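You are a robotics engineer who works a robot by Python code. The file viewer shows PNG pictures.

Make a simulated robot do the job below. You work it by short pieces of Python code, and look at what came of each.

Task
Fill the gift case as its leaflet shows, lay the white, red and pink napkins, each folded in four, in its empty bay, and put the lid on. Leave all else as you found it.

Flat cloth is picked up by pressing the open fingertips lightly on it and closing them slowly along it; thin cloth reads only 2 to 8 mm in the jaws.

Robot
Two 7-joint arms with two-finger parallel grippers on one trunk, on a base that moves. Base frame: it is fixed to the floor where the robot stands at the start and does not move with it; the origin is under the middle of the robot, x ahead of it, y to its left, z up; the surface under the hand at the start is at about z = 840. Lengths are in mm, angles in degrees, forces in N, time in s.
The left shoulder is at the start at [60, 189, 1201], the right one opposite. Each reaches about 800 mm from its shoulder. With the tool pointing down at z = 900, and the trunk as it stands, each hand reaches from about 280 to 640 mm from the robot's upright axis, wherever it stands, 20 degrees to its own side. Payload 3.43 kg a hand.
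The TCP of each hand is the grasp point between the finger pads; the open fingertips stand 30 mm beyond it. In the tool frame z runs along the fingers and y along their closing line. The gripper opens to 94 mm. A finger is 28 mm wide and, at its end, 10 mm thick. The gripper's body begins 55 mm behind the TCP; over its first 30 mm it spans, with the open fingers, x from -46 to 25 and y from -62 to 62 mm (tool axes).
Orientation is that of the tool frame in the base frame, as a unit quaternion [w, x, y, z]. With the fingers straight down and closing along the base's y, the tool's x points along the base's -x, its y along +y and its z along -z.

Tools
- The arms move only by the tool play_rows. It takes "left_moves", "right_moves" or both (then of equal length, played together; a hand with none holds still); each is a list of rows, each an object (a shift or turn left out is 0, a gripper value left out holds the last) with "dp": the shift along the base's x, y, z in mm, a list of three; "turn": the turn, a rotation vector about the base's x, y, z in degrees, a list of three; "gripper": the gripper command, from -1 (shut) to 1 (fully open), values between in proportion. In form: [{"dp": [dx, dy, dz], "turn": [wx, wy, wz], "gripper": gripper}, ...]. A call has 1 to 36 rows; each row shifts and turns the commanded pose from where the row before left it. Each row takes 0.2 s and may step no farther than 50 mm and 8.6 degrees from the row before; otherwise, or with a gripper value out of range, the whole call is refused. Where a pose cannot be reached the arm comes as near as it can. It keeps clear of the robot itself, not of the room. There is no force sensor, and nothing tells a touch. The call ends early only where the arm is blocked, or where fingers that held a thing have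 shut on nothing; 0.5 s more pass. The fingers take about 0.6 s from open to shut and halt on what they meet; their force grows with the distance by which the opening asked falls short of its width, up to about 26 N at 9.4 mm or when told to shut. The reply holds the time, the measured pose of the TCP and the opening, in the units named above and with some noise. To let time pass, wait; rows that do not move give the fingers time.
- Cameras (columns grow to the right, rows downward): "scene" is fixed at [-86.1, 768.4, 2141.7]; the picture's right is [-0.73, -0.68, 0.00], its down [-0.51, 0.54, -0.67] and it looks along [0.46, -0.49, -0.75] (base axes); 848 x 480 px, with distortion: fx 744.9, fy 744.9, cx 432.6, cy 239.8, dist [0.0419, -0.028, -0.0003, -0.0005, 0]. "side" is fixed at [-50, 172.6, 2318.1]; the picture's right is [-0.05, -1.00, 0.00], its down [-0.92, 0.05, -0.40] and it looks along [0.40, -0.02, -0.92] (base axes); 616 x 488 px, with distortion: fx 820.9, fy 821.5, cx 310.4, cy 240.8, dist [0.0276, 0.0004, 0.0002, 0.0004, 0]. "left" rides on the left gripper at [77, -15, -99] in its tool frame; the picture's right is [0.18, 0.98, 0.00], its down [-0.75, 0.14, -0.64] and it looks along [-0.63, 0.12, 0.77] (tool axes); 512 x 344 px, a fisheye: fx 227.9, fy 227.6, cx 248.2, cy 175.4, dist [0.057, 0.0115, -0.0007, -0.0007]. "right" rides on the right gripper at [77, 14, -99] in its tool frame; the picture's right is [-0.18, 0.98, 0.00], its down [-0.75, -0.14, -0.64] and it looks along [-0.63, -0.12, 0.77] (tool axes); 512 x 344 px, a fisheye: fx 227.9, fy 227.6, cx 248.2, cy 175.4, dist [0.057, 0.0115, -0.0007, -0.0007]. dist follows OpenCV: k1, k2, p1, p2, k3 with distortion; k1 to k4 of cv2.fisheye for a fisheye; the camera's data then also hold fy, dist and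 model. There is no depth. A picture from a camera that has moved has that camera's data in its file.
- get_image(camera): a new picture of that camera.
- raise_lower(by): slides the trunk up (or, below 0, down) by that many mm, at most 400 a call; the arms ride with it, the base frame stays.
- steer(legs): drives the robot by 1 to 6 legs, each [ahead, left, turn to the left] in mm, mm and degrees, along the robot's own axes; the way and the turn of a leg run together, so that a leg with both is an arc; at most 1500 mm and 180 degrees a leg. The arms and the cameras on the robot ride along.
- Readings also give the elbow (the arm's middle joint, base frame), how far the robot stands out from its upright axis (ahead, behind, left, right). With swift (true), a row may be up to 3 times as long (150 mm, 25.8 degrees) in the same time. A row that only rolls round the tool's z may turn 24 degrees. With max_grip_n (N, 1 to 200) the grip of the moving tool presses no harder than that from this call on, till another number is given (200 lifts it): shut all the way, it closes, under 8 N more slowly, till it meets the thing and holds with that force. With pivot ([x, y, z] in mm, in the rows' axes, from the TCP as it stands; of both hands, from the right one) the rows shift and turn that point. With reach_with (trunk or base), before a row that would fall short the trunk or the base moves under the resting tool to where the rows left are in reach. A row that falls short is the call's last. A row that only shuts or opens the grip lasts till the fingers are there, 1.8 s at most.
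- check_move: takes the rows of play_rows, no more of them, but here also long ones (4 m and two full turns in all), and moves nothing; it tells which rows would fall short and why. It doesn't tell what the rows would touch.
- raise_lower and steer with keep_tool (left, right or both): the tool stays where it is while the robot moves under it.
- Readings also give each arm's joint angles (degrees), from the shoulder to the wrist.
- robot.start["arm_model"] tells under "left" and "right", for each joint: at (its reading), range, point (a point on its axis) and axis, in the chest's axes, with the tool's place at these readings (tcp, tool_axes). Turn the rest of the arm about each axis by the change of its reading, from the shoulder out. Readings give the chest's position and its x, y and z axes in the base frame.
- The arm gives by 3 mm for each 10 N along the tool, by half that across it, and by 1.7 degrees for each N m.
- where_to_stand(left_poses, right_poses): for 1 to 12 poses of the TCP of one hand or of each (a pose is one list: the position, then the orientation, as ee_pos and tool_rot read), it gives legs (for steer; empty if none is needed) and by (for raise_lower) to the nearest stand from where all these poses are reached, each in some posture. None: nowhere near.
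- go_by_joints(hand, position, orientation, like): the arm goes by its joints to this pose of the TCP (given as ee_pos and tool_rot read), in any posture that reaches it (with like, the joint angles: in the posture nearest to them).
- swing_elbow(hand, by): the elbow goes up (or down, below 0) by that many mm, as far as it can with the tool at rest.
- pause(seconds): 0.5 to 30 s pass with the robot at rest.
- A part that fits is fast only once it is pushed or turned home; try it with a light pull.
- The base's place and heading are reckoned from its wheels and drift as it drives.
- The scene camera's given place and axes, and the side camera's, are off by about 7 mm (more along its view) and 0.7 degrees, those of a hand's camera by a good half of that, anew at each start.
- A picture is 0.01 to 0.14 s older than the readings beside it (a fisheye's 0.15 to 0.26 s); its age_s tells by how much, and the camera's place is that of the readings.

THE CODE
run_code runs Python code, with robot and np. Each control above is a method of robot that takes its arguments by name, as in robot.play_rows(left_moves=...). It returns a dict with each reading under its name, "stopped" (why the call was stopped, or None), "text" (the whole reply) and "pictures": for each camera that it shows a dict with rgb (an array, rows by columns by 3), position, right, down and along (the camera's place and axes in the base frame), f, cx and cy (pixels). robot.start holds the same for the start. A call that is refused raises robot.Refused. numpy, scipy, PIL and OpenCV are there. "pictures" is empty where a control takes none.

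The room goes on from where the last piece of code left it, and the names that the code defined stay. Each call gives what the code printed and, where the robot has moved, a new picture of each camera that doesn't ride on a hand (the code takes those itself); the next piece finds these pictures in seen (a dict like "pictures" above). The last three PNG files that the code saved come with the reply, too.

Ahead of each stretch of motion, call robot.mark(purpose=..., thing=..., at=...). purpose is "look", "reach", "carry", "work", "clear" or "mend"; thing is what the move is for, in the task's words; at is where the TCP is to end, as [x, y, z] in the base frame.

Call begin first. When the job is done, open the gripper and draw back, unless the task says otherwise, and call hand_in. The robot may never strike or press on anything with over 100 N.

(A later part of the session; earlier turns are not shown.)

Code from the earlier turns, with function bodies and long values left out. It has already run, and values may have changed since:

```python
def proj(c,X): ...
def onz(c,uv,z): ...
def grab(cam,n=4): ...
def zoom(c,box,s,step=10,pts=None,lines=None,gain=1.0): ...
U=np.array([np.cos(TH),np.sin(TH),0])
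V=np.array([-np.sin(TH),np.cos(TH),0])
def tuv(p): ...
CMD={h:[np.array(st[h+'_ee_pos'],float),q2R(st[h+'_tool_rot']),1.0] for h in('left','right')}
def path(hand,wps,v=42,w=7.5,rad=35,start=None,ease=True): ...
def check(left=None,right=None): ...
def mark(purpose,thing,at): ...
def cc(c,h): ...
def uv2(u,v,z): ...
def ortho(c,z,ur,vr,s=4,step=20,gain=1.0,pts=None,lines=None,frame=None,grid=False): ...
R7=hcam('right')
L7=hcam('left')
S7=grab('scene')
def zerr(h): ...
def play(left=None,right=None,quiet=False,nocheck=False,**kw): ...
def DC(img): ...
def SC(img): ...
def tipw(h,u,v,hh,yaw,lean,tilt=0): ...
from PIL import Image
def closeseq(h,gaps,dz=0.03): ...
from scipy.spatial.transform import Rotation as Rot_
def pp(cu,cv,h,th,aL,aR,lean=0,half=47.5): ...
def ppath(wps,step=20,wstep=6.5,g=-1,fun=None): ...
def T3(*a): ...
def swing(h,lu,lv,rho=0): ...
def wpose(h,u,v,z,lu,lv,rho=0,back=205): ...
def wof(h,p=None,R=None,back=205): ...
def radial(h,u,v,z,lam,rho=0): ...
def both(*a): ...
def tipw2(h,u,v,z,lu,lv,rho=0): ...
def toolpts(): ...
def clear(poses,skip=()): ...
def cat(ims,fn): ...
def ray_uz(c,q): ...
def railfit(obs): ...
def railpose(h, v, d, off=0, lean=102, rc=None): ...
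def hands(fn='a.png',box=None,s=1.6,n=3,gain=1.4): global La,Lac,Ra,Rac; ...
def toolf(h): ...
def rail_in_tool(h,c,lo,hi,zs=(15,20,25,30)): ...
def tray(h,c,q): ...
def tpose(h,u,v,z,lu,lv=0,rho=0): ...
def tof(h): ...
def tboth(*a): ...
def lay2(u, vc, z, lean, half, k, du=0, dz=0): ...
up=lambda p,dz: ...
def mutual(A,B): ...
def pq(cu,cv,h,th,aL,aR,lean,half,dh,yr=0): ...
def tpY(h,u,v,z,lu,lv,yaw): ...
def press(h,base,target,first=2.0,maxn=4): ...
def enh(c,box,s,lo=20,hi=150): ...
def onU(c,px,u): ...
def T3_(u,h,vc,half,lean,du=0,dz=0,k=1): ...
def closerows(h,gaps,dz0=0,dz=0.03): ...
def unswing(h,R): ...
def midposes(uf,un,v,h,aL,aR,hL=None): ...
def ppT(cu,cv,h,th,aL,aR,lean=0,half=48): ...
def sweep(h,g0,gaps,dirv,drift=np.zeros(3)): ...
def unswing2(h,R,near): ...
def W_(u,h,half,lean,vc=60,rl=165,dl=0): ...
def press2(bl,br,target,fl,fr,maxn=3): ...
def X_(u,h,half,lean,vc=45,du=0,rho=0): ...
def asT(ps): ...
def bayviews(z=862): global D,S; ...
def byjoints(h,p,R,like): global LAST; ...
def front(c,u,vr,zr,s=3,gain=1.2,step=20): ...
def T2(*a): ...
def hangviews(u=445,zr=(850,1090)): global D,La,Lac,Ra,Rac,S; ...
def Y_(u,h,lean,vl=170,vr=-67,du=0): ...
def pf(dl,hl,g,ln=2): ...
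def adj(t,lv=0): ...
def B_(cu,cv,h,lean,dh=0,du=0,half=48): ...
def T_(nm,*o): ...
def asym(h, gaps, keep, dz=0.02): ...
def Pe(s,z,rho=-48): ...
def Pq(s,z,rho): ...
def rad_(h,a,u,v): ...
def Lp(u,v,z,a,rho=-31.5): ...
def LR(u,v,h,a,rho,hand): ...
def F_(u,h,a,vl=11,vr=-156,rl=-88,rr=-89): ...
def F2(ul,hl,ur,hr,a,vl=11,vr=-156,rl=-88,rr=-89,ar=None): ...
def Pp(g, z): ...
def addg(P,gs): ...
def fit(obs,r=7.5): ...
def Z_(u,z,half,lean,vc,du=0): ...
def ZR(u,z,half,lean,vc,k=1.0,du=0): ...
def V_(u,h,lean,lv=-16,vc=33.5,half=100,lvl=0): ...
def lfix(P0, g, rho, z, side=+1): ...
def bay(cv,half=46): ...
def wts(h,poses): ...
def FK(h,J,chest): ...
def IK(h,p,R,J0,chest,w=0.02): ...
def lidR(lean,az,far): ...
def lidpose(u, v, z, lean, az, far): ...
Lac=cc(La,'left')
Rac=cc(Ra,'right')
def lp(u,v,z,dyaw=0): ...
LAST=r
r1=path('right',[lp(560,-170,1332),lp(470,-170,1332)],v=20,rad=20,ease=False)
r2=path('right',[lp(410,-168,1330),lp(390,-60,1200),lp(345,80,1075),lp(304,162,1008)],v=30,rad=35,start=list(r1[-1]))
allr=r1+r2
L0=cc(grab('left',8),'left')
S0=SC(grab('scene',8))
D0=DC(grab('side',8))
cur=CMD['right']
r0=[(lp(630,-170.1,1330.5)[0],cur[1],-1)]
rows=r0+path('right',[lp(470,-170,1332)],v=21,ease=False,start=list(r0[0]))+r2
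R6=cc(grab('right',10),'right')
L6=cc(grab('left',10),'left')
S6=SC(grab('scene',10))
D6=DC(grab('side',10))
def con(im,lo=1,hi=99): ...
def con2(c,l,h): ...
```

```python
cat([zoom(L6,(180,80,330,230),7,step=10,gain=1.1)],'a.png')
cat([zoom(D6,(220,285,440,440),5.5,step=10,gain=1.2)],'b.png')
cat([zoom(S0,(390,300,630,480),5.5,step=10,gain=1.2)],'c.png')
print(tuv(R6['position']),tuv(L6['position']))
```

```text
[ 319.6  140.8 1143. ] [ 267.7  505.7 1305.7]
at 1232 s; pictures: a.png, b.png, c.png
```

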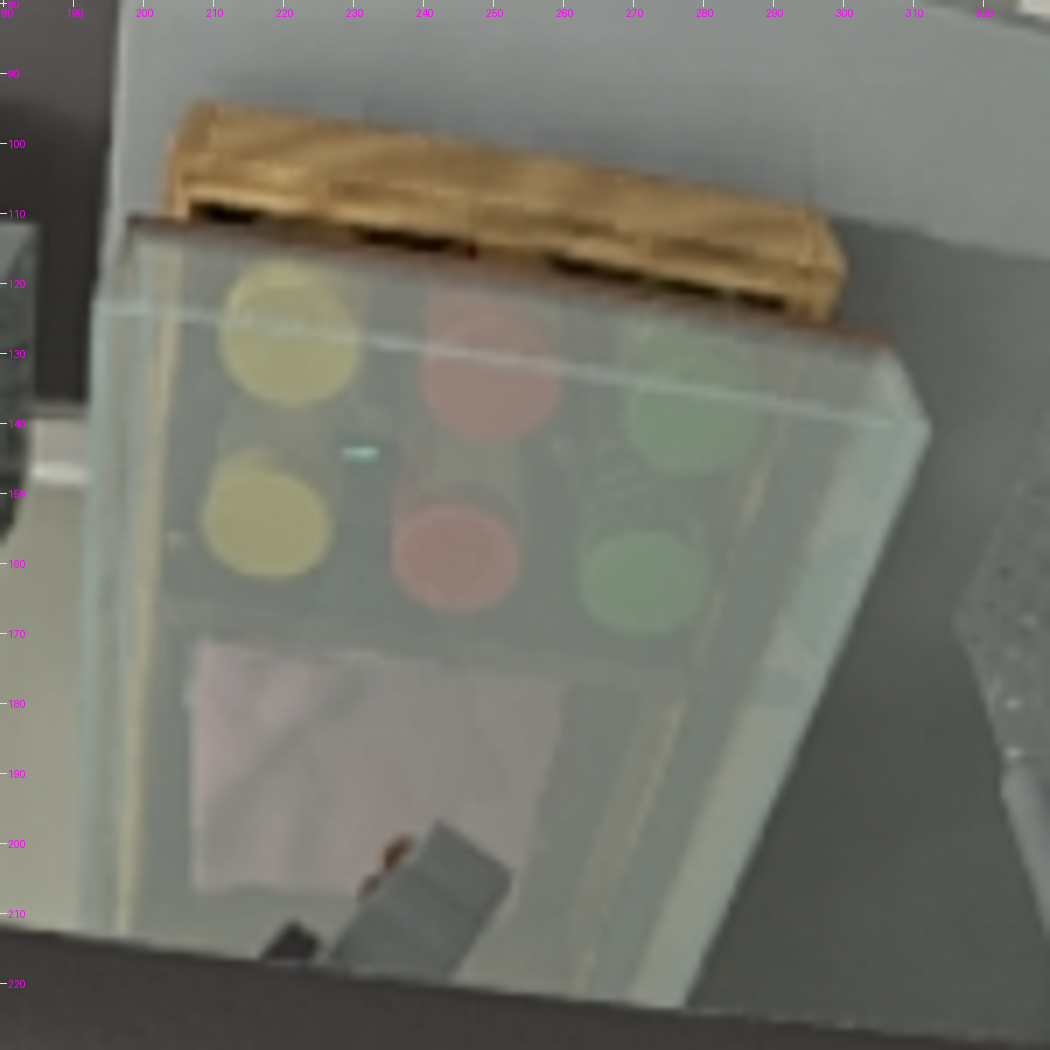

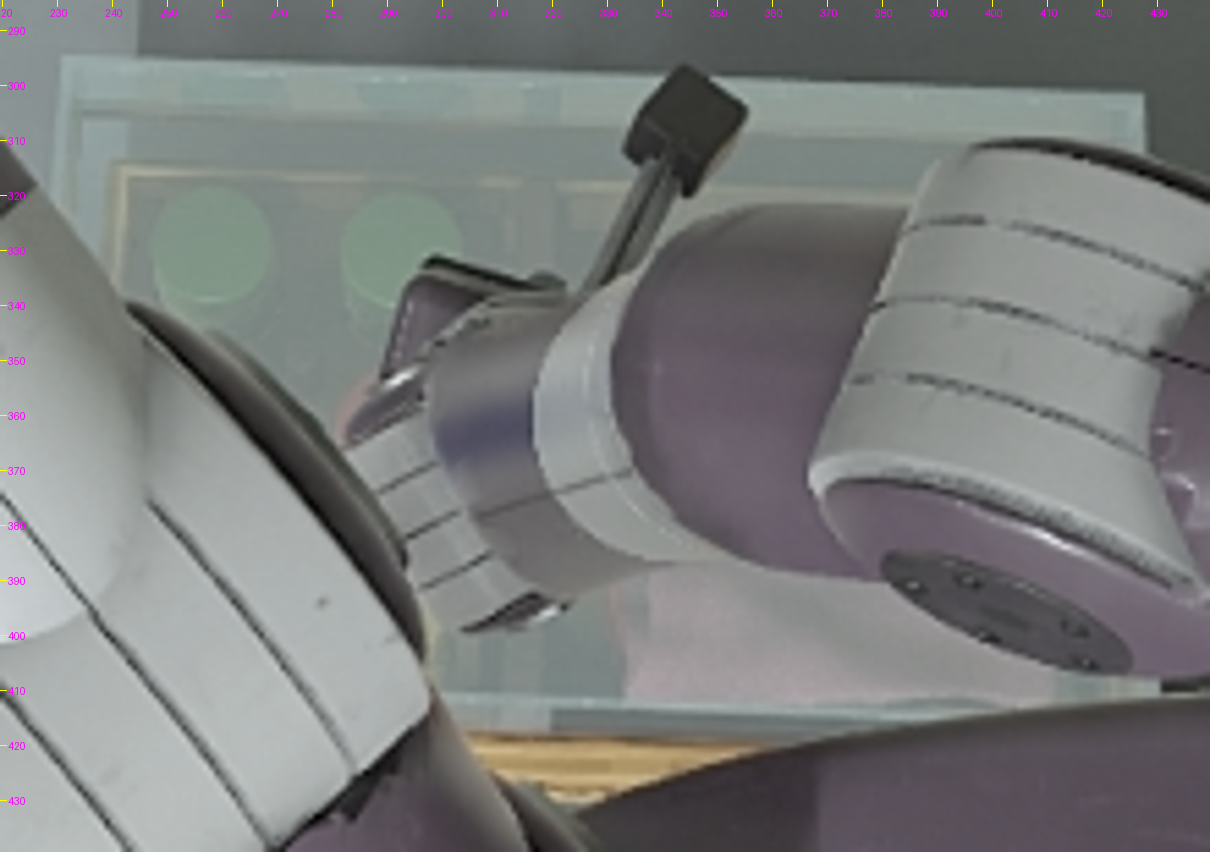

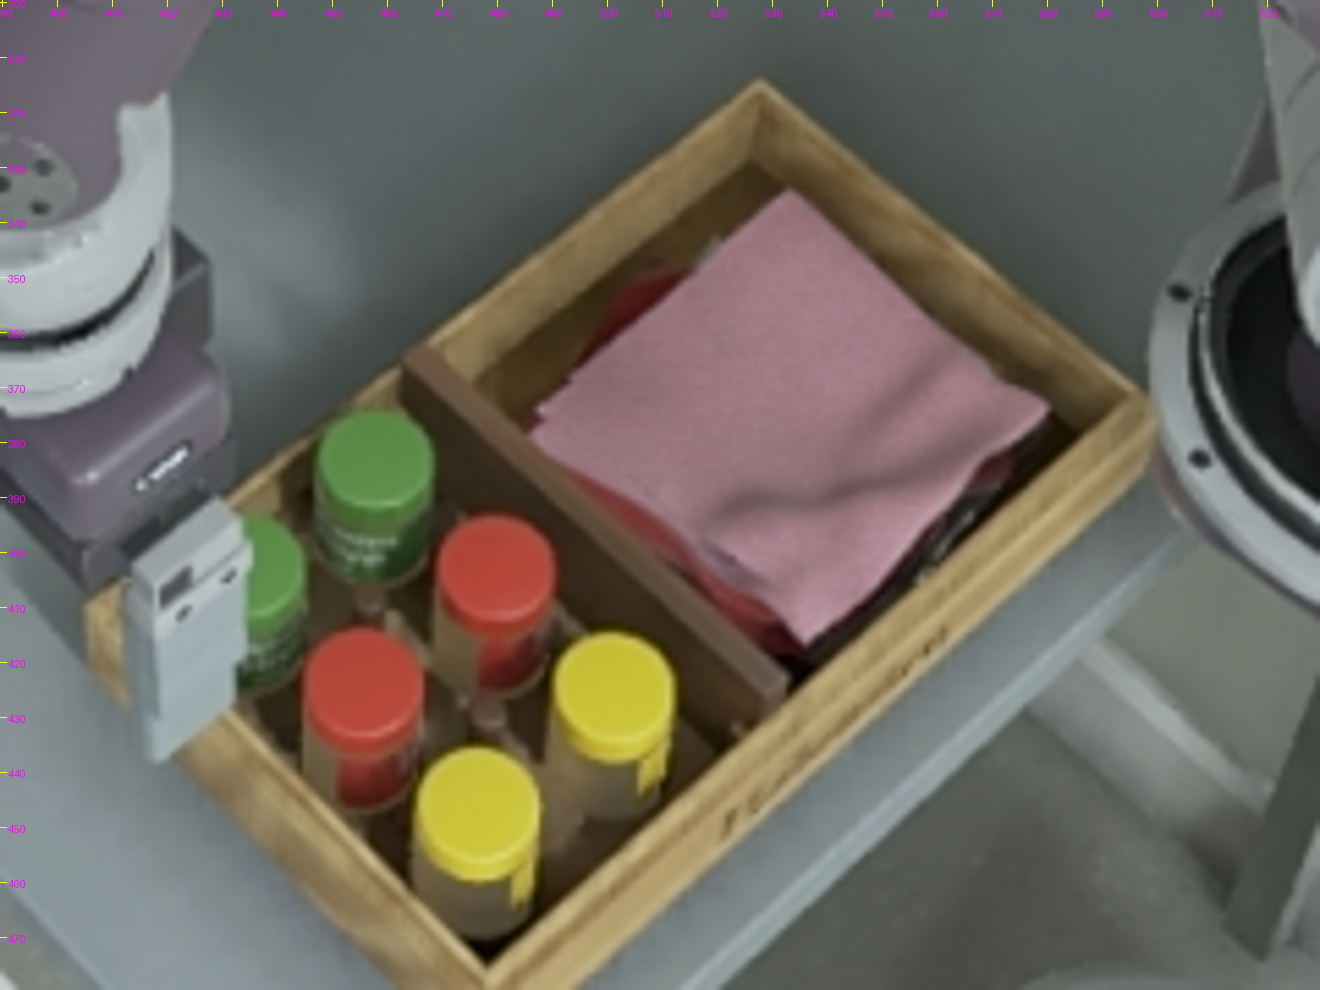

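```python
from scipy.ndimage import map_coordinates as mc, gaussian_filter1d as gf
def prof(c,z,axis,pos,st,hw=12,wid=5,ch=None):
    ds=np.arange(-hw,hw+.01,.1); ws=np.linspace(-wid,wid,11)
    if axis=='u': P=[uv2(pos+d,st+w,z) for d in ds for w in ws]
    else: P=[uv2(st+w,pos+d,z) for d in ds for w in ws]
    q=proj(c,np.array(P)); g=c['rgb'].astype(float); g=g.mean(2) if ch is None else g@np.array(ch,float)
    return pos+ds,mc(g,[q[:,1],q[:,0]],order=3).reshape(len(ds),-1).mean(1)
def edge(c,z,axis,pos,sts,sign,hw=3,ch=None,wid=5):
    out=[]
    for st in sts:
        p=pos(st) if callable(pos) else pos
        x,y=prof(c,z,axis,p,st,hw+1.5,wid,ch); g=sign*np.gradient(gf(y,3)); g[:15]=-9; g[-15:]=-9; k=np.argmax(g)
        out.append((x[k],st,g[k]*10) if axis=='u' else (st,x[k],g[k]*10))
    return np.array(out)
np.set_printoptions(precision=1,suppress=True,linewidth=160)
E={}
E['lf']=edge(R6,941,'u',392,[315,275,255,235,215,195,170,150,130,110,90,70],-1)
E['ln']=edge(R6,941,'u',209.5,[64,50,38,26,14],1)
E['ll']=edge(R6,941,'v',lambda u:324.5+(390-u)*0.026,[380,365,350,335,320,305,290],-1)
E['lr']=edge(R6,941,'v',lambda u:10.5-(380-u)*0.029,[370,350,330,310,290,270,250,218],1)
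ych=[1,0,-1]
E['cf']=edge(R6,893,'u',394,[305,285,265,245,225,205,160,140,120,100,80,60,40,20],-1,ch=ych)
E['cn']=edge(R6,893,'u',207,[120,90,75,60,45,30,15],1,ch=ych)
E['cl']=edge(R6,893,'v',320.5,[387,335,325,272],-1,ch=ych,wid=3)
E['cr']=edge(R6,893,'v',lambda u:-1-(390-u)*.011,[380,360,340,320,300,280,260,240,220],1,ch=ych)
for k,v in E.items(): print(k,v.T)
```

```text
lf [[391.3 391.1 391.1 391.9 395.  395.  390.6 392.  395.  395.  395.  394.9]
 [315.  275.  255.  235.  215.  195.  170.  150.  130.  110.   90.   70. ]
 [ 51.6  18.6   3.    1.7   3.1   2.4   1.5   2.    2.3   2.8   3.2   3.6]]
ln [[208.6 208.8 208.9 209.3 209.5]
 [ 64.   50.   38.   26.   14. ]
 [ 12.6  37.9  24.4  25.7  25.7]]
ll [[380.  365.  350.  335.  320.  305.  290. ]
 [324.5 324.8 325.3 325.7 326.4 326.7 327.1]
 [ 41.9  45.2  45.   43.2  46.3  44.7  44.1]]
lr [[370.  350.  330.  310.  290.  270.  250.  218. ]
 [ 10.2   9.6   8.9   8.4   7.8   7.2   6.7   5.6]
 [  5.5   5.8   4.6   3.6   3.9   4.6   5.7  29. ]]
cf [[393.  393.  392.3 391.8 394.1 392.4 392.  391.7 391.8 392.2 392.2 392.3 392.1 392.7]
 [305.  285.  265.  245.  225.  205.  160.  140.  120.  100.   80.   60.   40.   20. ]
 [  4.8   2.7   4.1   4.2   2.1   3.2   5.4   5.7   4.3   4.4   4.4   3.9   4.5   4. ]]
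cn [[205.9 206.  206.2 206.4 206.4 206.4 206.6]
 [120.   90.   75.   60.   45.   30.   15. ]
 [  6.7   8.8  10.3   9.9   9.8   8.2   6.6]]
cl [[387.  335.  325.  272. ]
 [320.7 321.2 321.4 321.8]
 [  5.5   4.6   5.6   6.1]]
cr [[380.  360.  340.  320.  300.  280.  260.  240.  220. ]
 [ -1.3  -1.4  -1.7  -1.9  -2.2  -2.7  -2.8  -2.8  -3.4]
 [  4.8   4.7   3.8   4.6   4.    4.6   4.1   4.    6.2]]
at 1232 s; pictures: none, as the robot has not moved
```

```python
cat([zoom(D0,(230,305,260,335),14,step=5,gain=1.2),zoom(D0,(405,305,435,335),14,step=5,gain=1.2),zoom(D6,(220,285,250,315),14,step=5,gain=1.2),zoom(D6,(410,290,440,320),14,step=5,gain=1.2)],'a.png')
cat([zoom(S6,(515,278,545,308),14,step=5,gain=1.2),zoom(S6,(462,445,492,480),14,step=5,gain=1.2),zoom(S0,(515,305,545,335),14,step=5,gain=1.2),zoom(S6,(580,340,610,380),14,step=5,gain=1.2)],'b.png')
cat([ortho(L6,941,(190,440),(240,400),s=4,gain=1.1),ortho(L0,886,(190,440),(240,400),s=4,gain=1.1)],'c.png')
```

```text
at 1232 s; pictures: a.png, b.png, c.png
```

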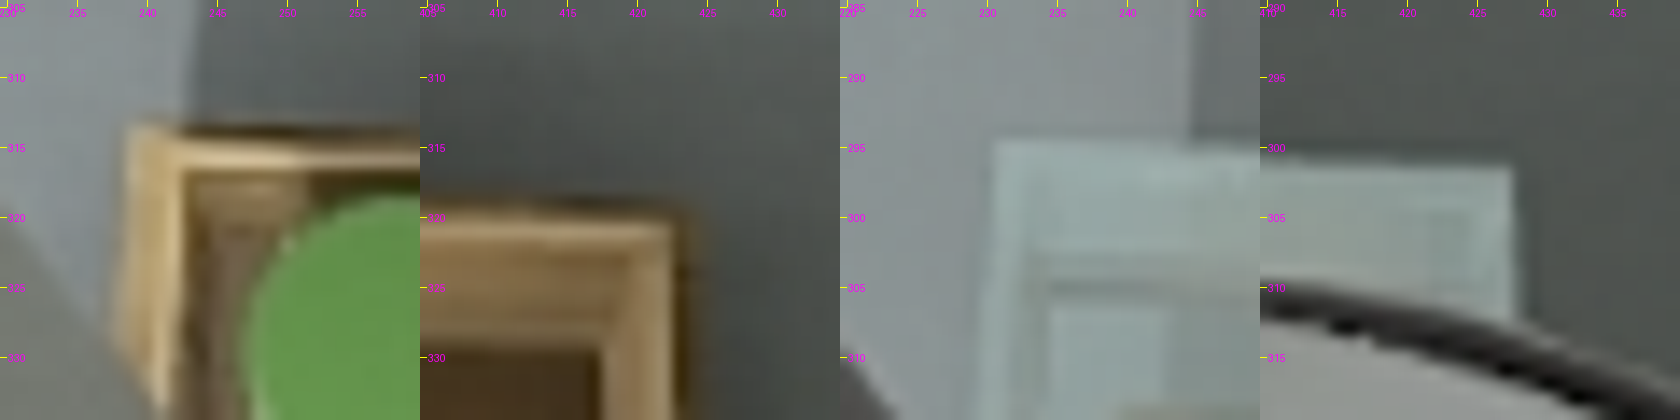

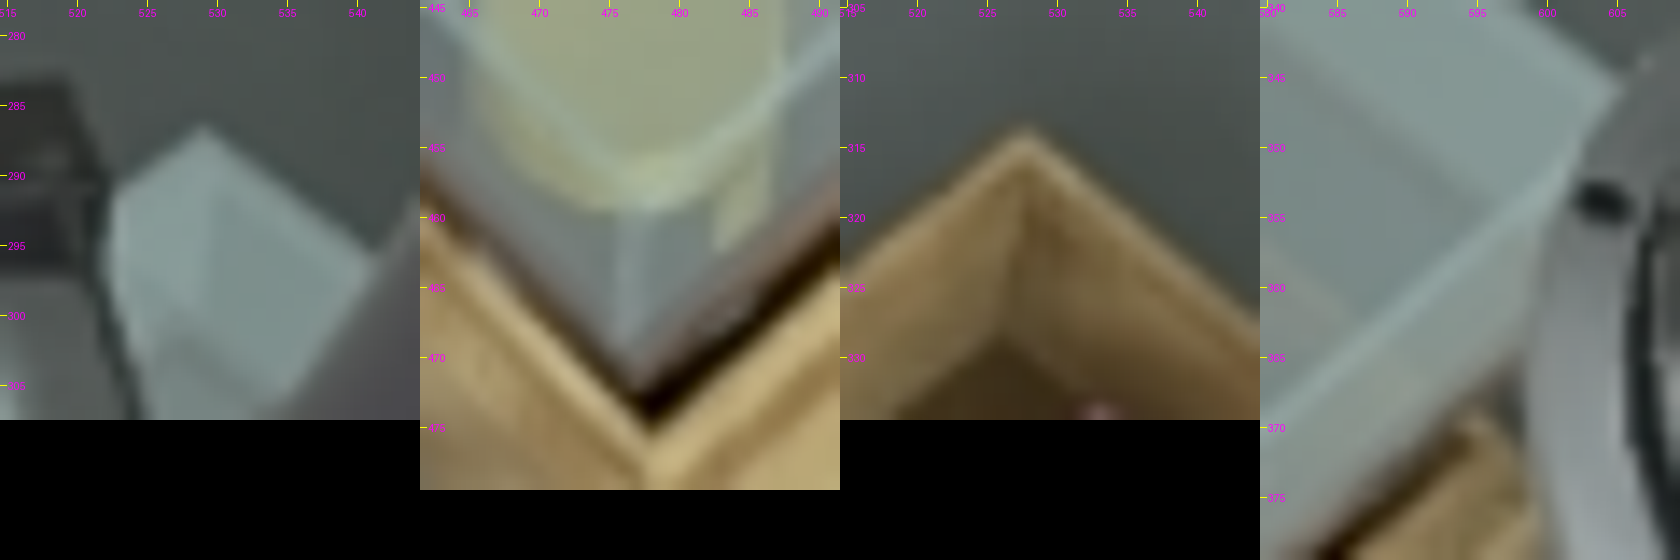

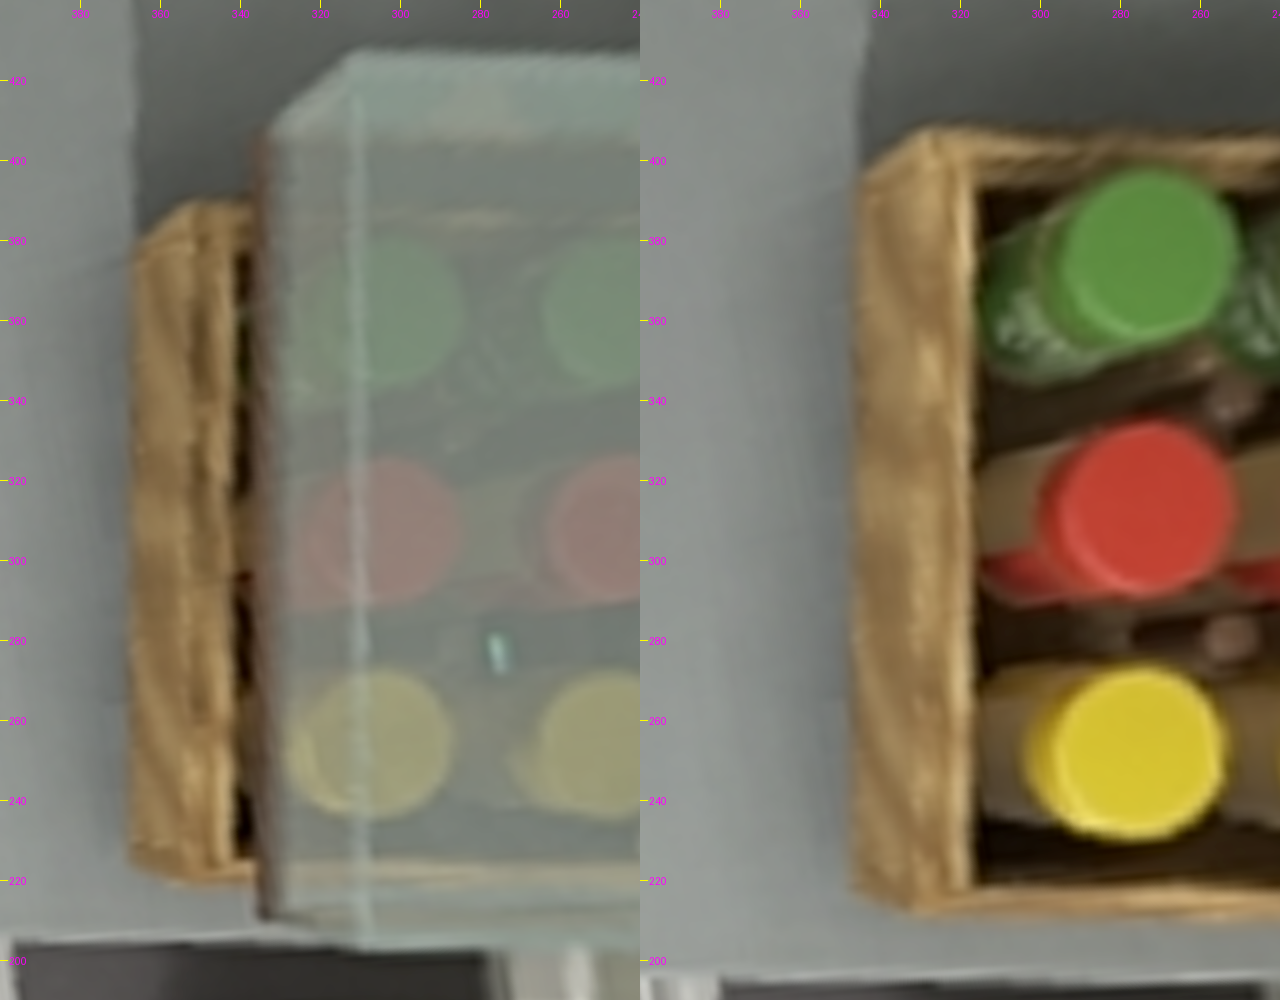

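```python
T_('lid FL top',(D6,(230.5,294.5)),(L6,(312.5,141)))
T_('lid FR top',(D6,(427.5,301.3)),(S6,(529,286.3)))
T_('lid NL top',(S6,(476.3,456)),(L6,(193,123)))
T_('lid NL bot',(S6,(477,472.3)),(L6,(197.3,110.3)))
T_('case FR lip',(D0,(422.3,320.3)),(S0,(527.8,313.8)))
T_('case FR in',(D0,(420,322.3)),(S0,(527.8,316.5)))
T_('case FL in',(D0,(242.5,316.6)),(L0,(294,121.8)))
T_('case NL in',(S0,(478.1,475)),(L0,(206.5,108)))
for z in (975,980,985): print(z, tuv(onz(D6,(230.5,294.5),z)),tuv(onz(D6,(427.5,301.3),z)),tuv(onz(S6,(529,286.3),z)),tuv(onz(S6,(476.3,456),z)),tuv(onz(S6,(605.5,346),z)))
for z in (884,893): print(z, tuv(onz(D0,(238.7,313.3),z)),tuv(onz(D0,(424.3,319),z)),tuv(onz(D0,(240.3,314.5),z)),tuv(onz(D0,(422.3,320.3),z)))
```

```text
lid FL top [408.2 332.6 980.8] [1.5 1.5]
lid FR top [405.5  -4.6 978.6] [0.4 0.4]
lid NL top [212.6 333.6 993. ] [3. 3.]
lid NL bot [209.  332.2 939. ] [1.7 1.7]
case FR lip [399.7  -5.6 891.7] [0.2 0.2]
case FR in [396.1  -1.7 889.8] [0.1 0.1]
case FL in [397.  319.  888.5] [0.7 0.7]
case NL in [218.8 317.3 891.2] [1.5 1.5]
975 [408.7 333.1 975. ] [406.3  -5.1 975. ] [407.7  -6.9 975. ] [219.7 324.  975. ] [214.5  -8.  975. ]
980 [406.9 332.4 980. ] [404.6  -4.5 980. ] [405.3  -3.7 980. ] [218.1 325.8 980. ] [212.9  -4.7 980. ]
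985 [405.1 331.8 985. ] [402.8  -3.8 985. ] [402.9  -0.4 985. ] [216.5 327.7 985. ] [211.3  -1.5 985. ]
884 [405.3 326.8 884. ] [404.5 -10.3 884. ] [403.1 323.8 884. ] [402.   -6.6 884. ]
893 [402.3 325.8 893. ] [401.6  -9.2 893. ] [400.1 322.8 893. ] [399.   -5.5 893. ]
at 1232 s; pictures: none, as the robot has not moved
```

```python
def lidmove(du,dv,dz,pitch=0,roll=0,yaw=0,cur=None):
    p,R,g=cur or CMD['right']
    piv=p+16*R.apply([0,0,1])+np.array([0,0,-67.])
    Q=Rot_.from_rotvec(np.radians(U*roll+V*pitch+np.array([0,0,yaw])))
    return (piv+Q.apply(p-piv)+uv2(du,dv,dz),Q*R,g)
a=lidmove(-0.2,-7.3,-13,-1.2,-0.7); b=lidmove(-0.2,-7.3,-36,-1.2,-0.7)
rows=path('right',[a,b],v=10,rad=6)
print(check(None,rows+[lidmove(-0.2,-7.3,-66,-1.2,-0.7)]))
play(None,rows)
def looklid(zb):
    global R7,L7,S7,D7
    R7=cc(grab('right',10),'right'); L7=cc(grab('left',10),'left'); S7=SC(grab('scene',10)); D7=DC(grab('side',10))
    cat([ortho(con2(R7,115,225),zb,(180,420),(-30,350),s=3.6)],'a.png')
    cat([ortho(L7,zb,(190,440),(240,380),s=4,gain=1.1),zoom(S7,(400,340,610,480),5,step=10,gain=1.3)],'b.png')
looklid(896)
```

```text
every row is in reach
left [ 325.2  402.5 1209.4] err [1.7 0.7 4.4] [ 0.1  0.1 -0.3] gap 94.1 J [38.7, 28.9, 9.9, 119.0, -0.1, 22.1, -134.1] elb [219.0, 315.8, 1652.9]
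right [308.8 129.9 986.6] err [-0.   0.4  0.3] [ 0.1  0.1 -0.1] gap 29.1 J [-65.0, 54.9, 54.7, 52.2, -60.5, 30.4, -38.4] elb [173.0, 54.0, 1417.9]
t 1232.9 chest [1.9, 3.0, 1411.9] stopped None
at 1233 s; pictures: scene, side, a.png, b.png
```

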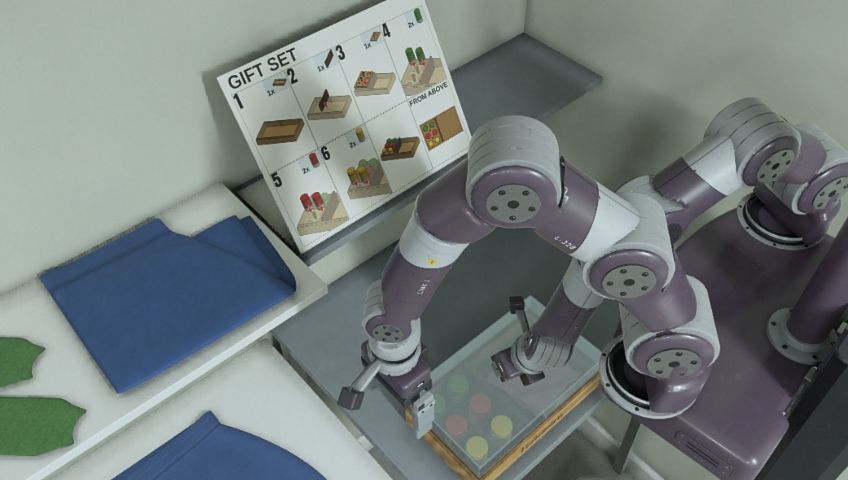

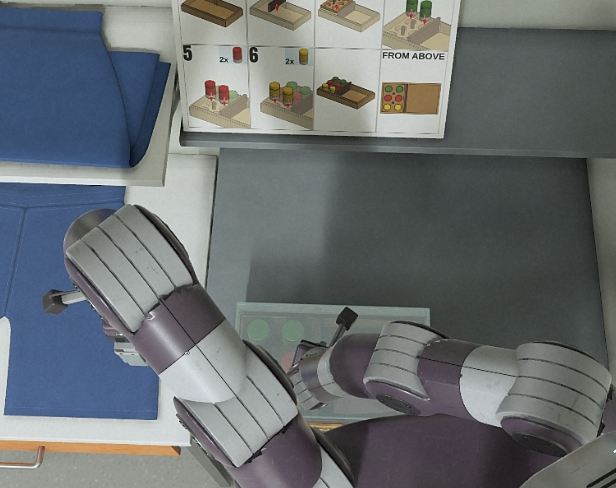

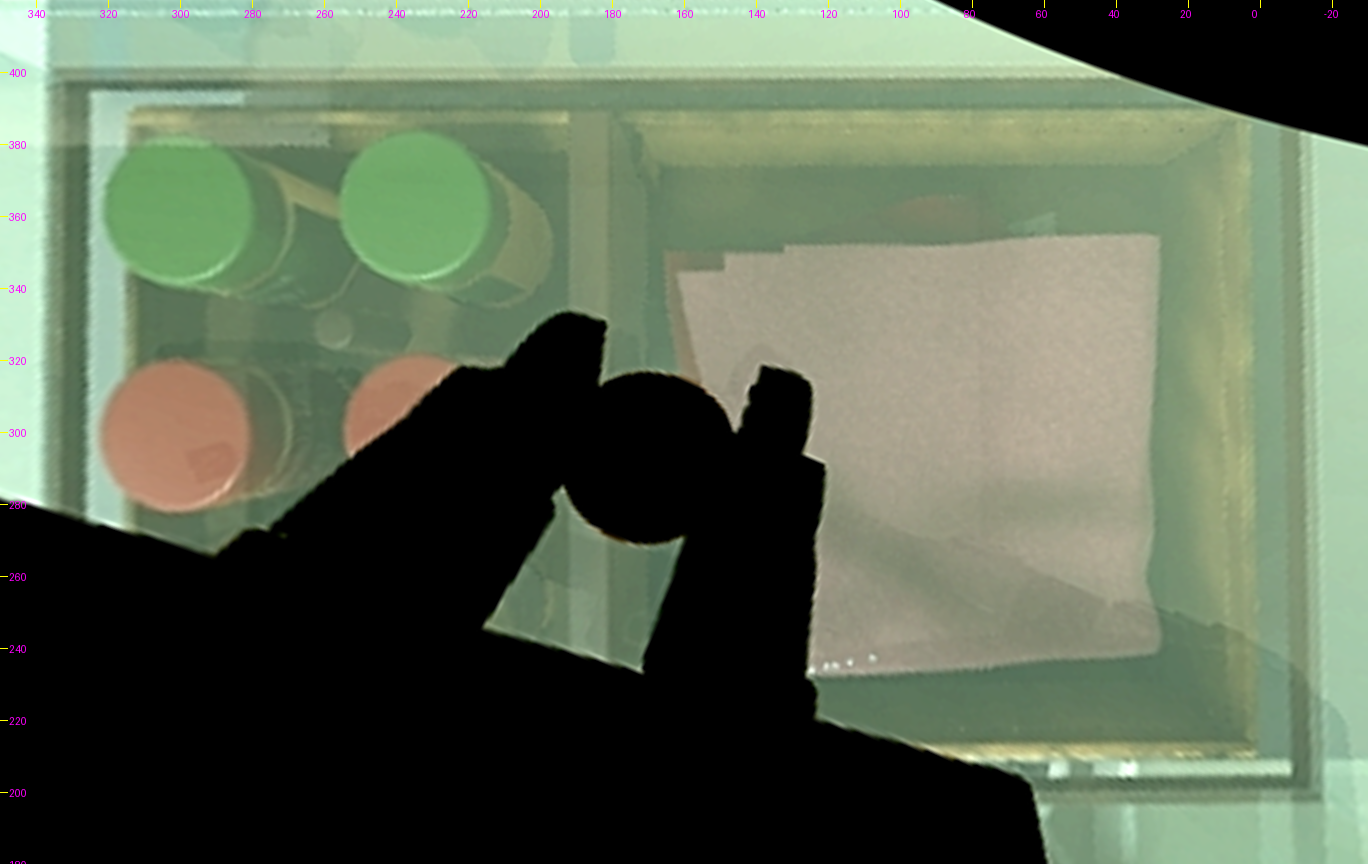

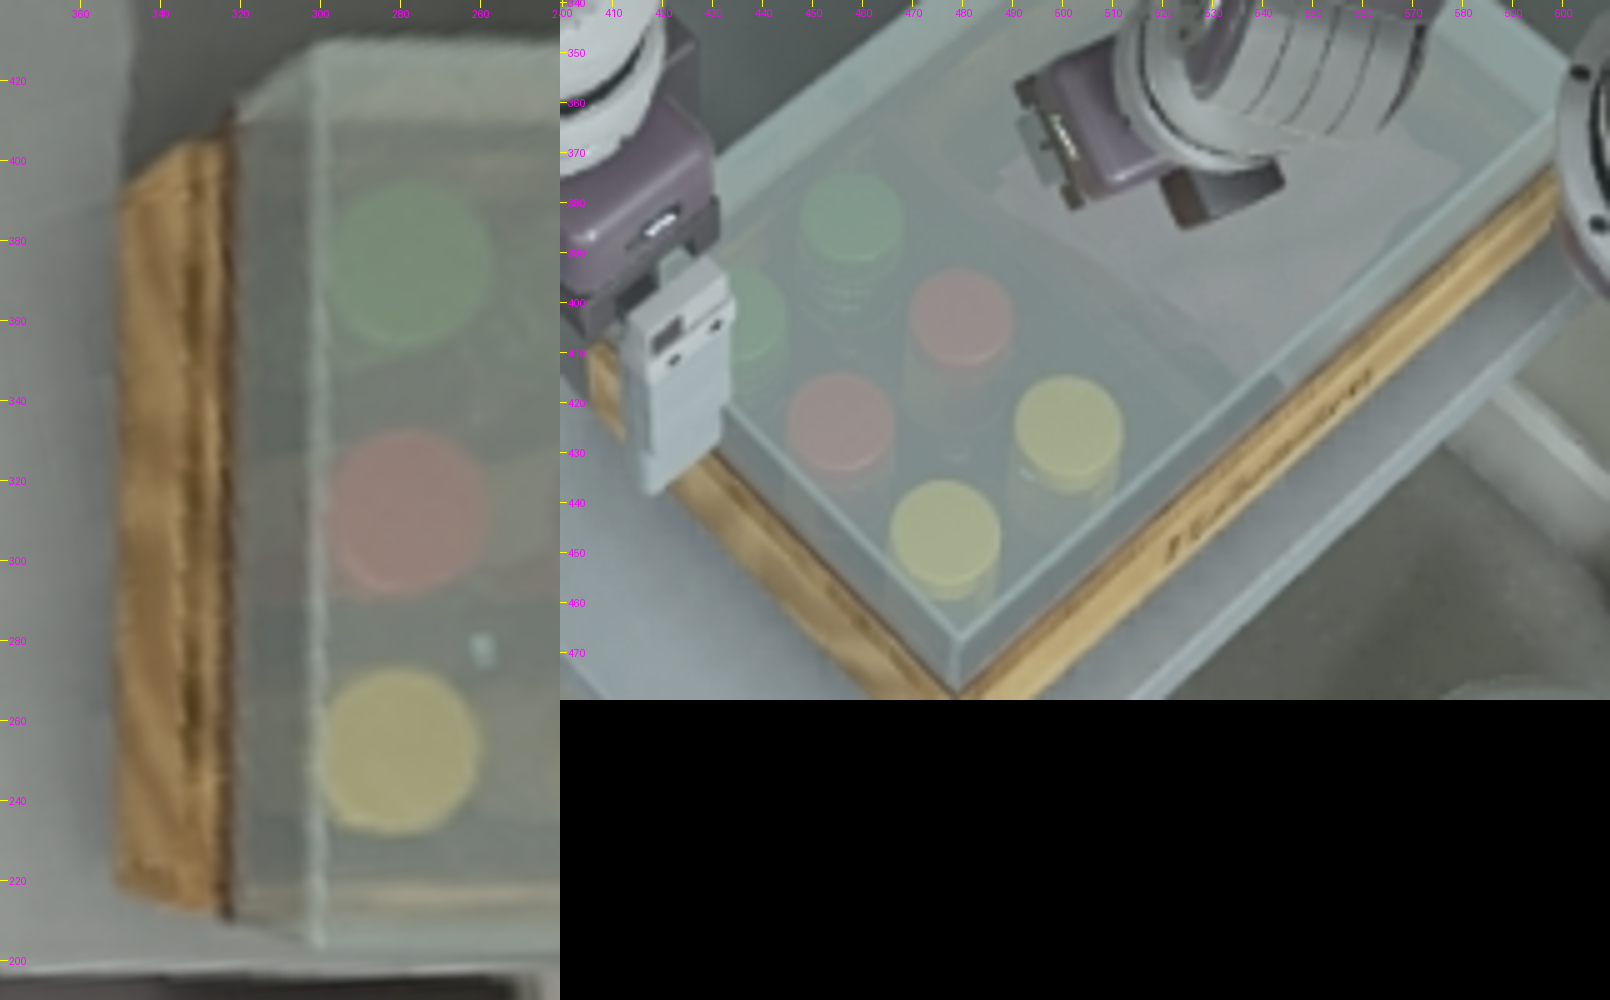

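```python
import PIL.ImageDraw as IDr
def plot(curves,fn,W=420,H=260):
    ims=[]
    for nm,(x,ys) in curves:
        im=Image.new('RGB',(W,H),'white'); d=IDr.Draw(im); lo=min(y.min() for y in ys); hi=max(y.max() for y in ys)
        for t in range(int(np.ceil(x[0])),int(x[-1])+1):
            X=(t-x[0])/(x[-1]-x[0])*W; d.line([(X,0),(X,H)],fill=(200,200,200) if t%5 else (120,120,120))
            if t%5==0: d.text((X+2,H-12),str(t),fill=0)
        for y,col in zip(ys,['red','green','blue']): d.line([((a-x[0])/(x[-1]-x[0])*W,H-15-(b-lo)/(hi-lo)*(H-30)) for a,b in zip(x,y)],fill=col,width=2)
        d.text((3,3),nm,fill=0); ims.append(im)
    n=4; out=Image.new('RGB',(W*n,H*((len(ims)+n-1)//n)),'white')
    for i,im in enumerate(ims): out.paste(im,((i%n)*W,(i//n)*H))
    out.save(fn)
def P3(c,z,ax,pos,st,wid=8):
    r=[prof(c,z,ax,pos,st,14,wid,ch) for ch in([1,0,0],[0,1,0],[0,0,1])]; return r[0][0],[x[1] for x in r]
plot([('far v305',P3(R7,896,'u',392,303)),('far v210',P3(R7,896,'u',392,208)),('far v130',P3(R7,896,'u',392,130)),('far v50',P3(R7,896,'u',392,50)),
('near v75',P3(R7,896,'u',207,72,5)),('near v15',P3(R7,896,'u',207,15)),('left u330',P3(R7,896,'v',321,330,4)),('left u278',P3(R7,896,'v',321,278,2)),
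('right u370',P3(R7,896,'v',-3,365)),('right u300',P3(R7,896,'v',-3,300)),('right u230',P3(R7,896,'v',-3,228))],'a.png')
cat([zoom(D7,(225,292,255,322),14,step=5,gain=1.2),zoom(D7,(412,298,442,328),14,step=5,gain=1.2),zoom(S7,(515,286,545,316),14,step=5,gain=1.2)],'b.png')
print(tuv(R7['position']))
```

```text
[ 315.5  135.7 1108.1]
at 1233 s; pictures: a.png, b.png
```

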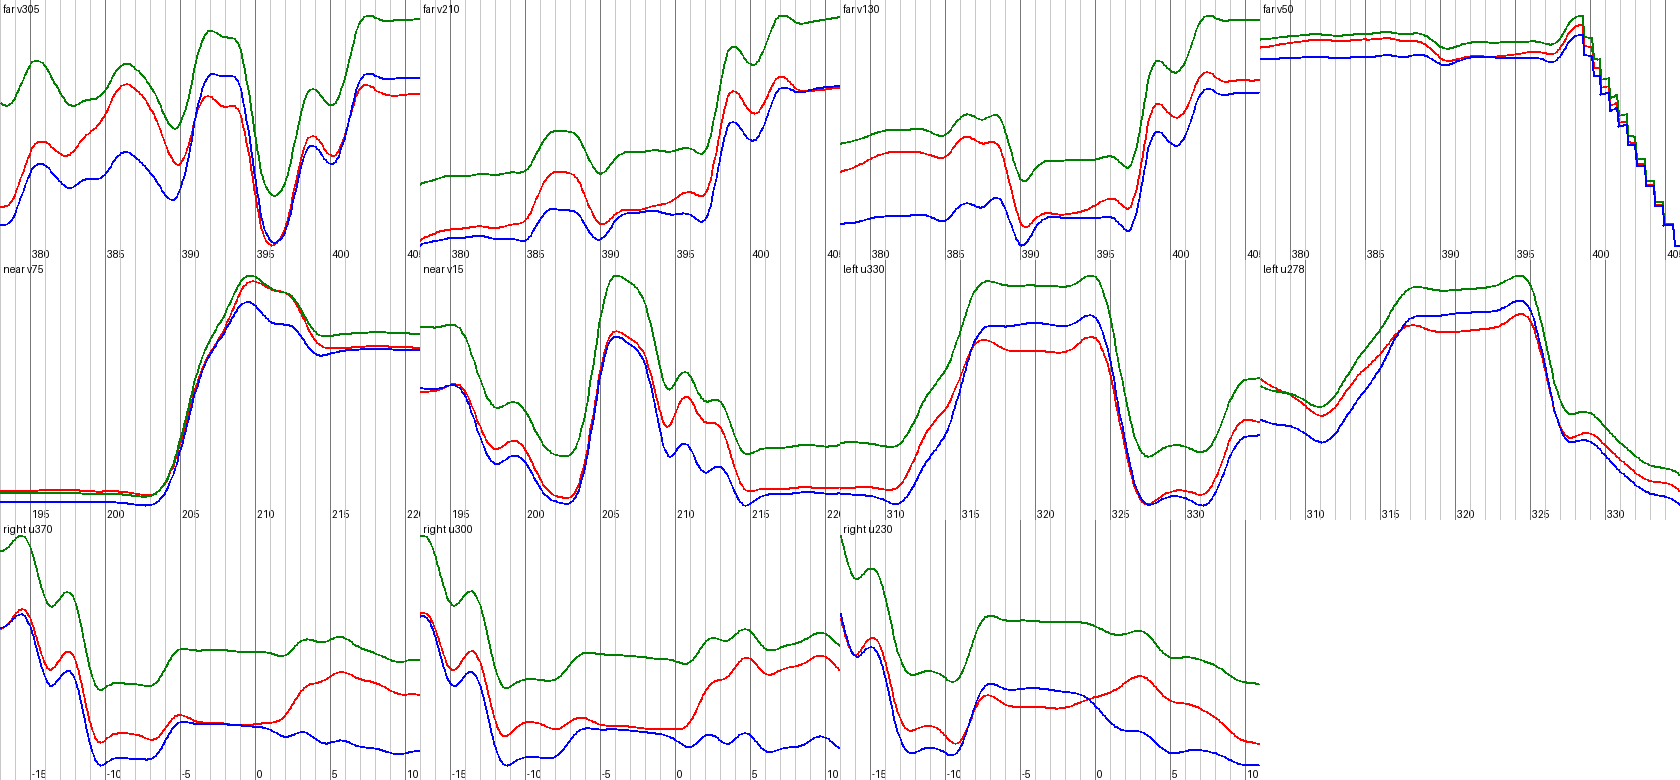

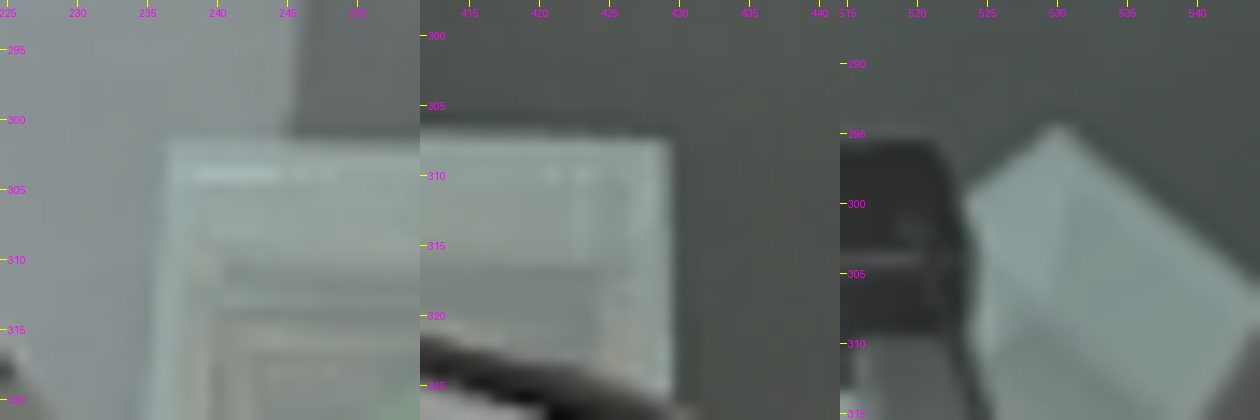

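```python
X=T_('lid FR top',(D7,(429.3,307.6)),(S7,(530.1,294.2)))
for z in (941,944,947): print(z,tuv(onz(D7,(236.6,301.3),z)),tuv(onz(D7,(429.3,307.6),z)))
print(zerr('right'), LAST['right_ee_pos'])
```

```text
lid FR top [405.1 -11.4 947.4] [0.5 0.5]
941 [408.4 325.6 941. ] [406.8 -12.4 941. ]
944 [407.4 325.3 944. ] [405.8 -12.  944. ]
947 [406.4 324.9 947. ] [404.8 -11.6 947. ]
0.2811931188481367 [308.8, 129.9, 986.6]
at 1233 s; pictures: none, as the robot has not moved
```

```python
a=lidmove(-1.1,0.9,-5,yaw=0.08); b=lidmove(-1.1,0.9,-10,yaw=0.08); c=lidmove(-1.1,0.9,-14,yaw=0.08); d=lidmove(-1.1,0.9,-17,yaw=0.08)
play(None,[a,b,c,d])
print(zerr('right'))
looklid(888)
```

```text
left [ 325.1  402.5 1209.4] err [1.6 0.7 4.4] [ 0.1  0.1 -0.3] gap 94.1 J [38.7, 28.9, 9.9, 119.0, -0.1, 22.1, -134.2] elb [219.0, 315.8, 1652.9]
right [307.5 131.7 970.4] err [-0.3  1.2  1.1] [-0.   0.1 -0.2] gap 29.1 J [-65.3, 59.0, 53.3, 49.5, -60.3, 30.6, -38.2] elb [173.0, 56.1, 1401.9]
t 1234.2 chest [1.8, 2.9, 1412.0] stopped None
1.0811931188480912
at 1234 s; pictures: scene, side, a.png, b.png
```

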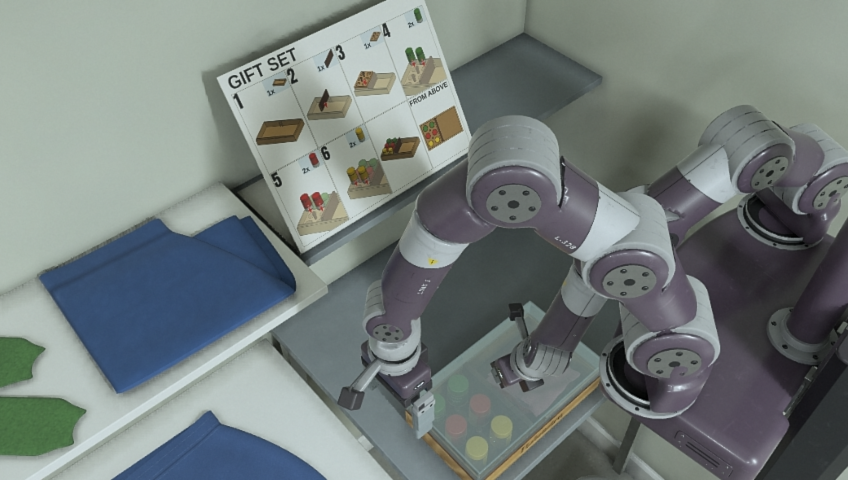

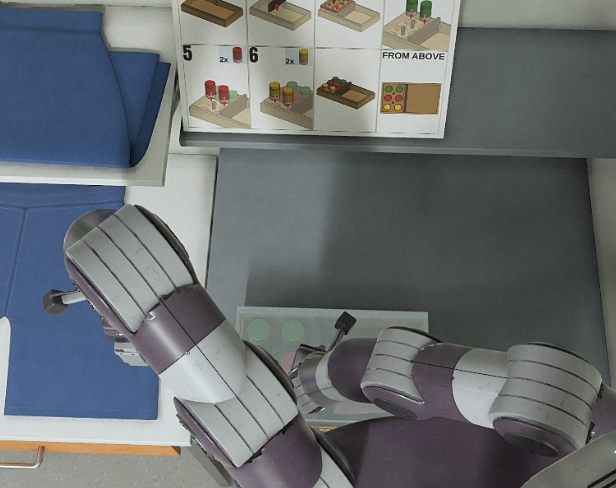

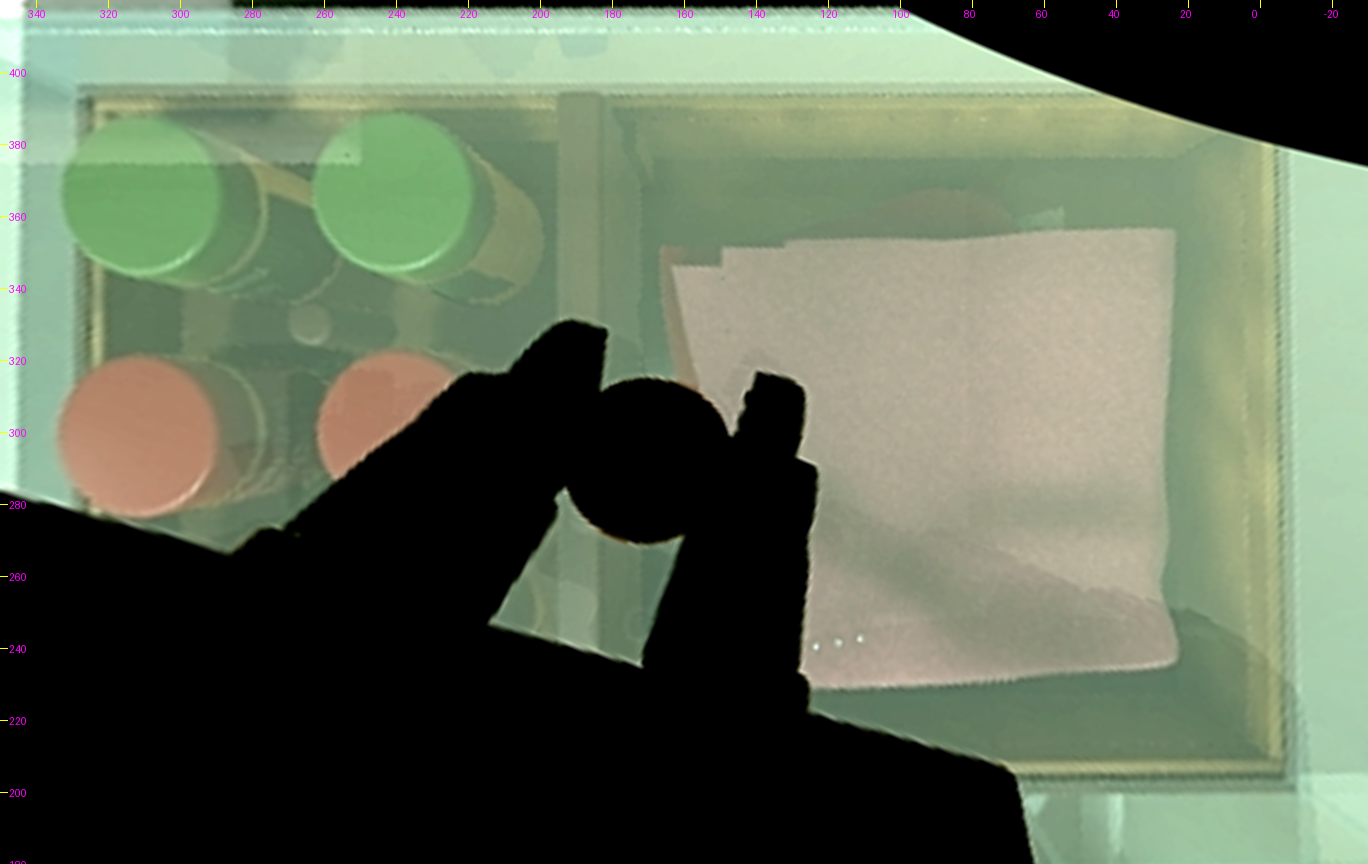

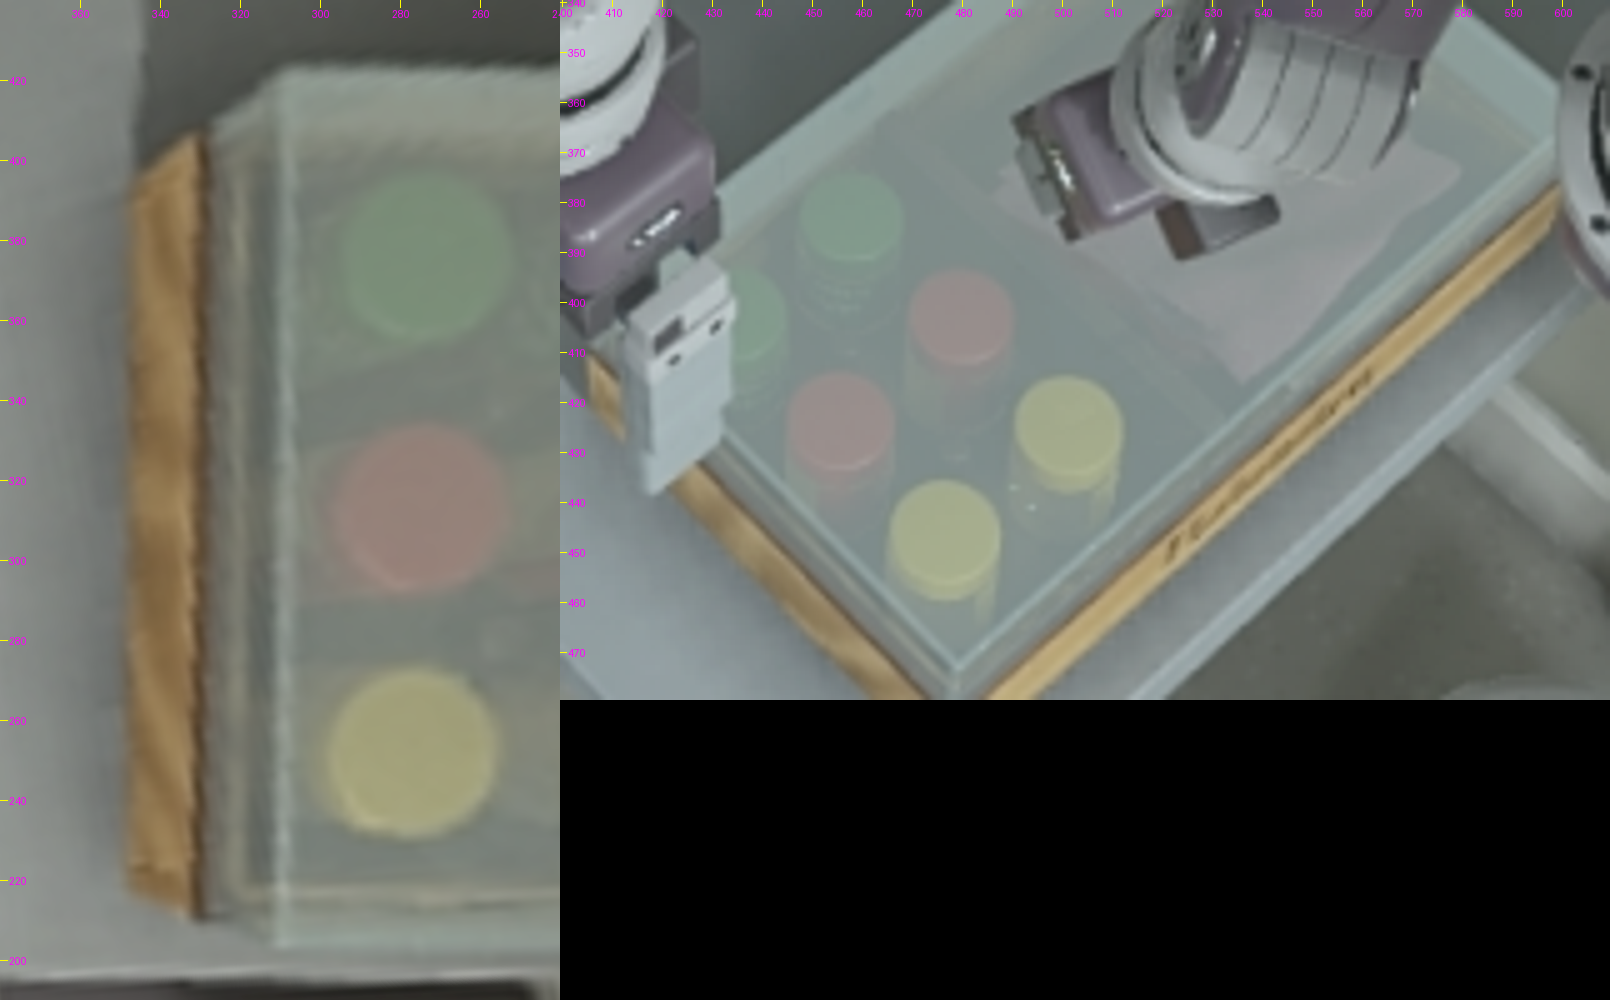

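```python
mark('work','lid',lidmove(0,0,-4)[0])
play(None,[lidmove(0,0,-2.5),lidmove(0,0,-5)])
print(zerr('right'))
looklid(888)
```

```text
left [ 324.5  401.6 1209.6] err [ 1.  -0.2  4.6] [ 0.   0.  -0.3] gap 94.1 J [38.7, 29.1, 9.9, 118.9, -0.1, 22.1, -134.2] elb [219.0, 315.8, 1652.9]
right [307.4 131.8 970.4] err [-0.4  1.3  6.1] [-0.  -0.2 -0.1] gap 29.1 J [-65.4, 59.5, 53.0, 49.3, -60.3, 30.9, -38.3] elb [172.0, 57.1, 1399.9]
t 1234.9 chest [0.7, 1.6, 1412.3] stopped None
6.081193118848091
at 1235 s; pictures: scene, side, a.png, b.png
```

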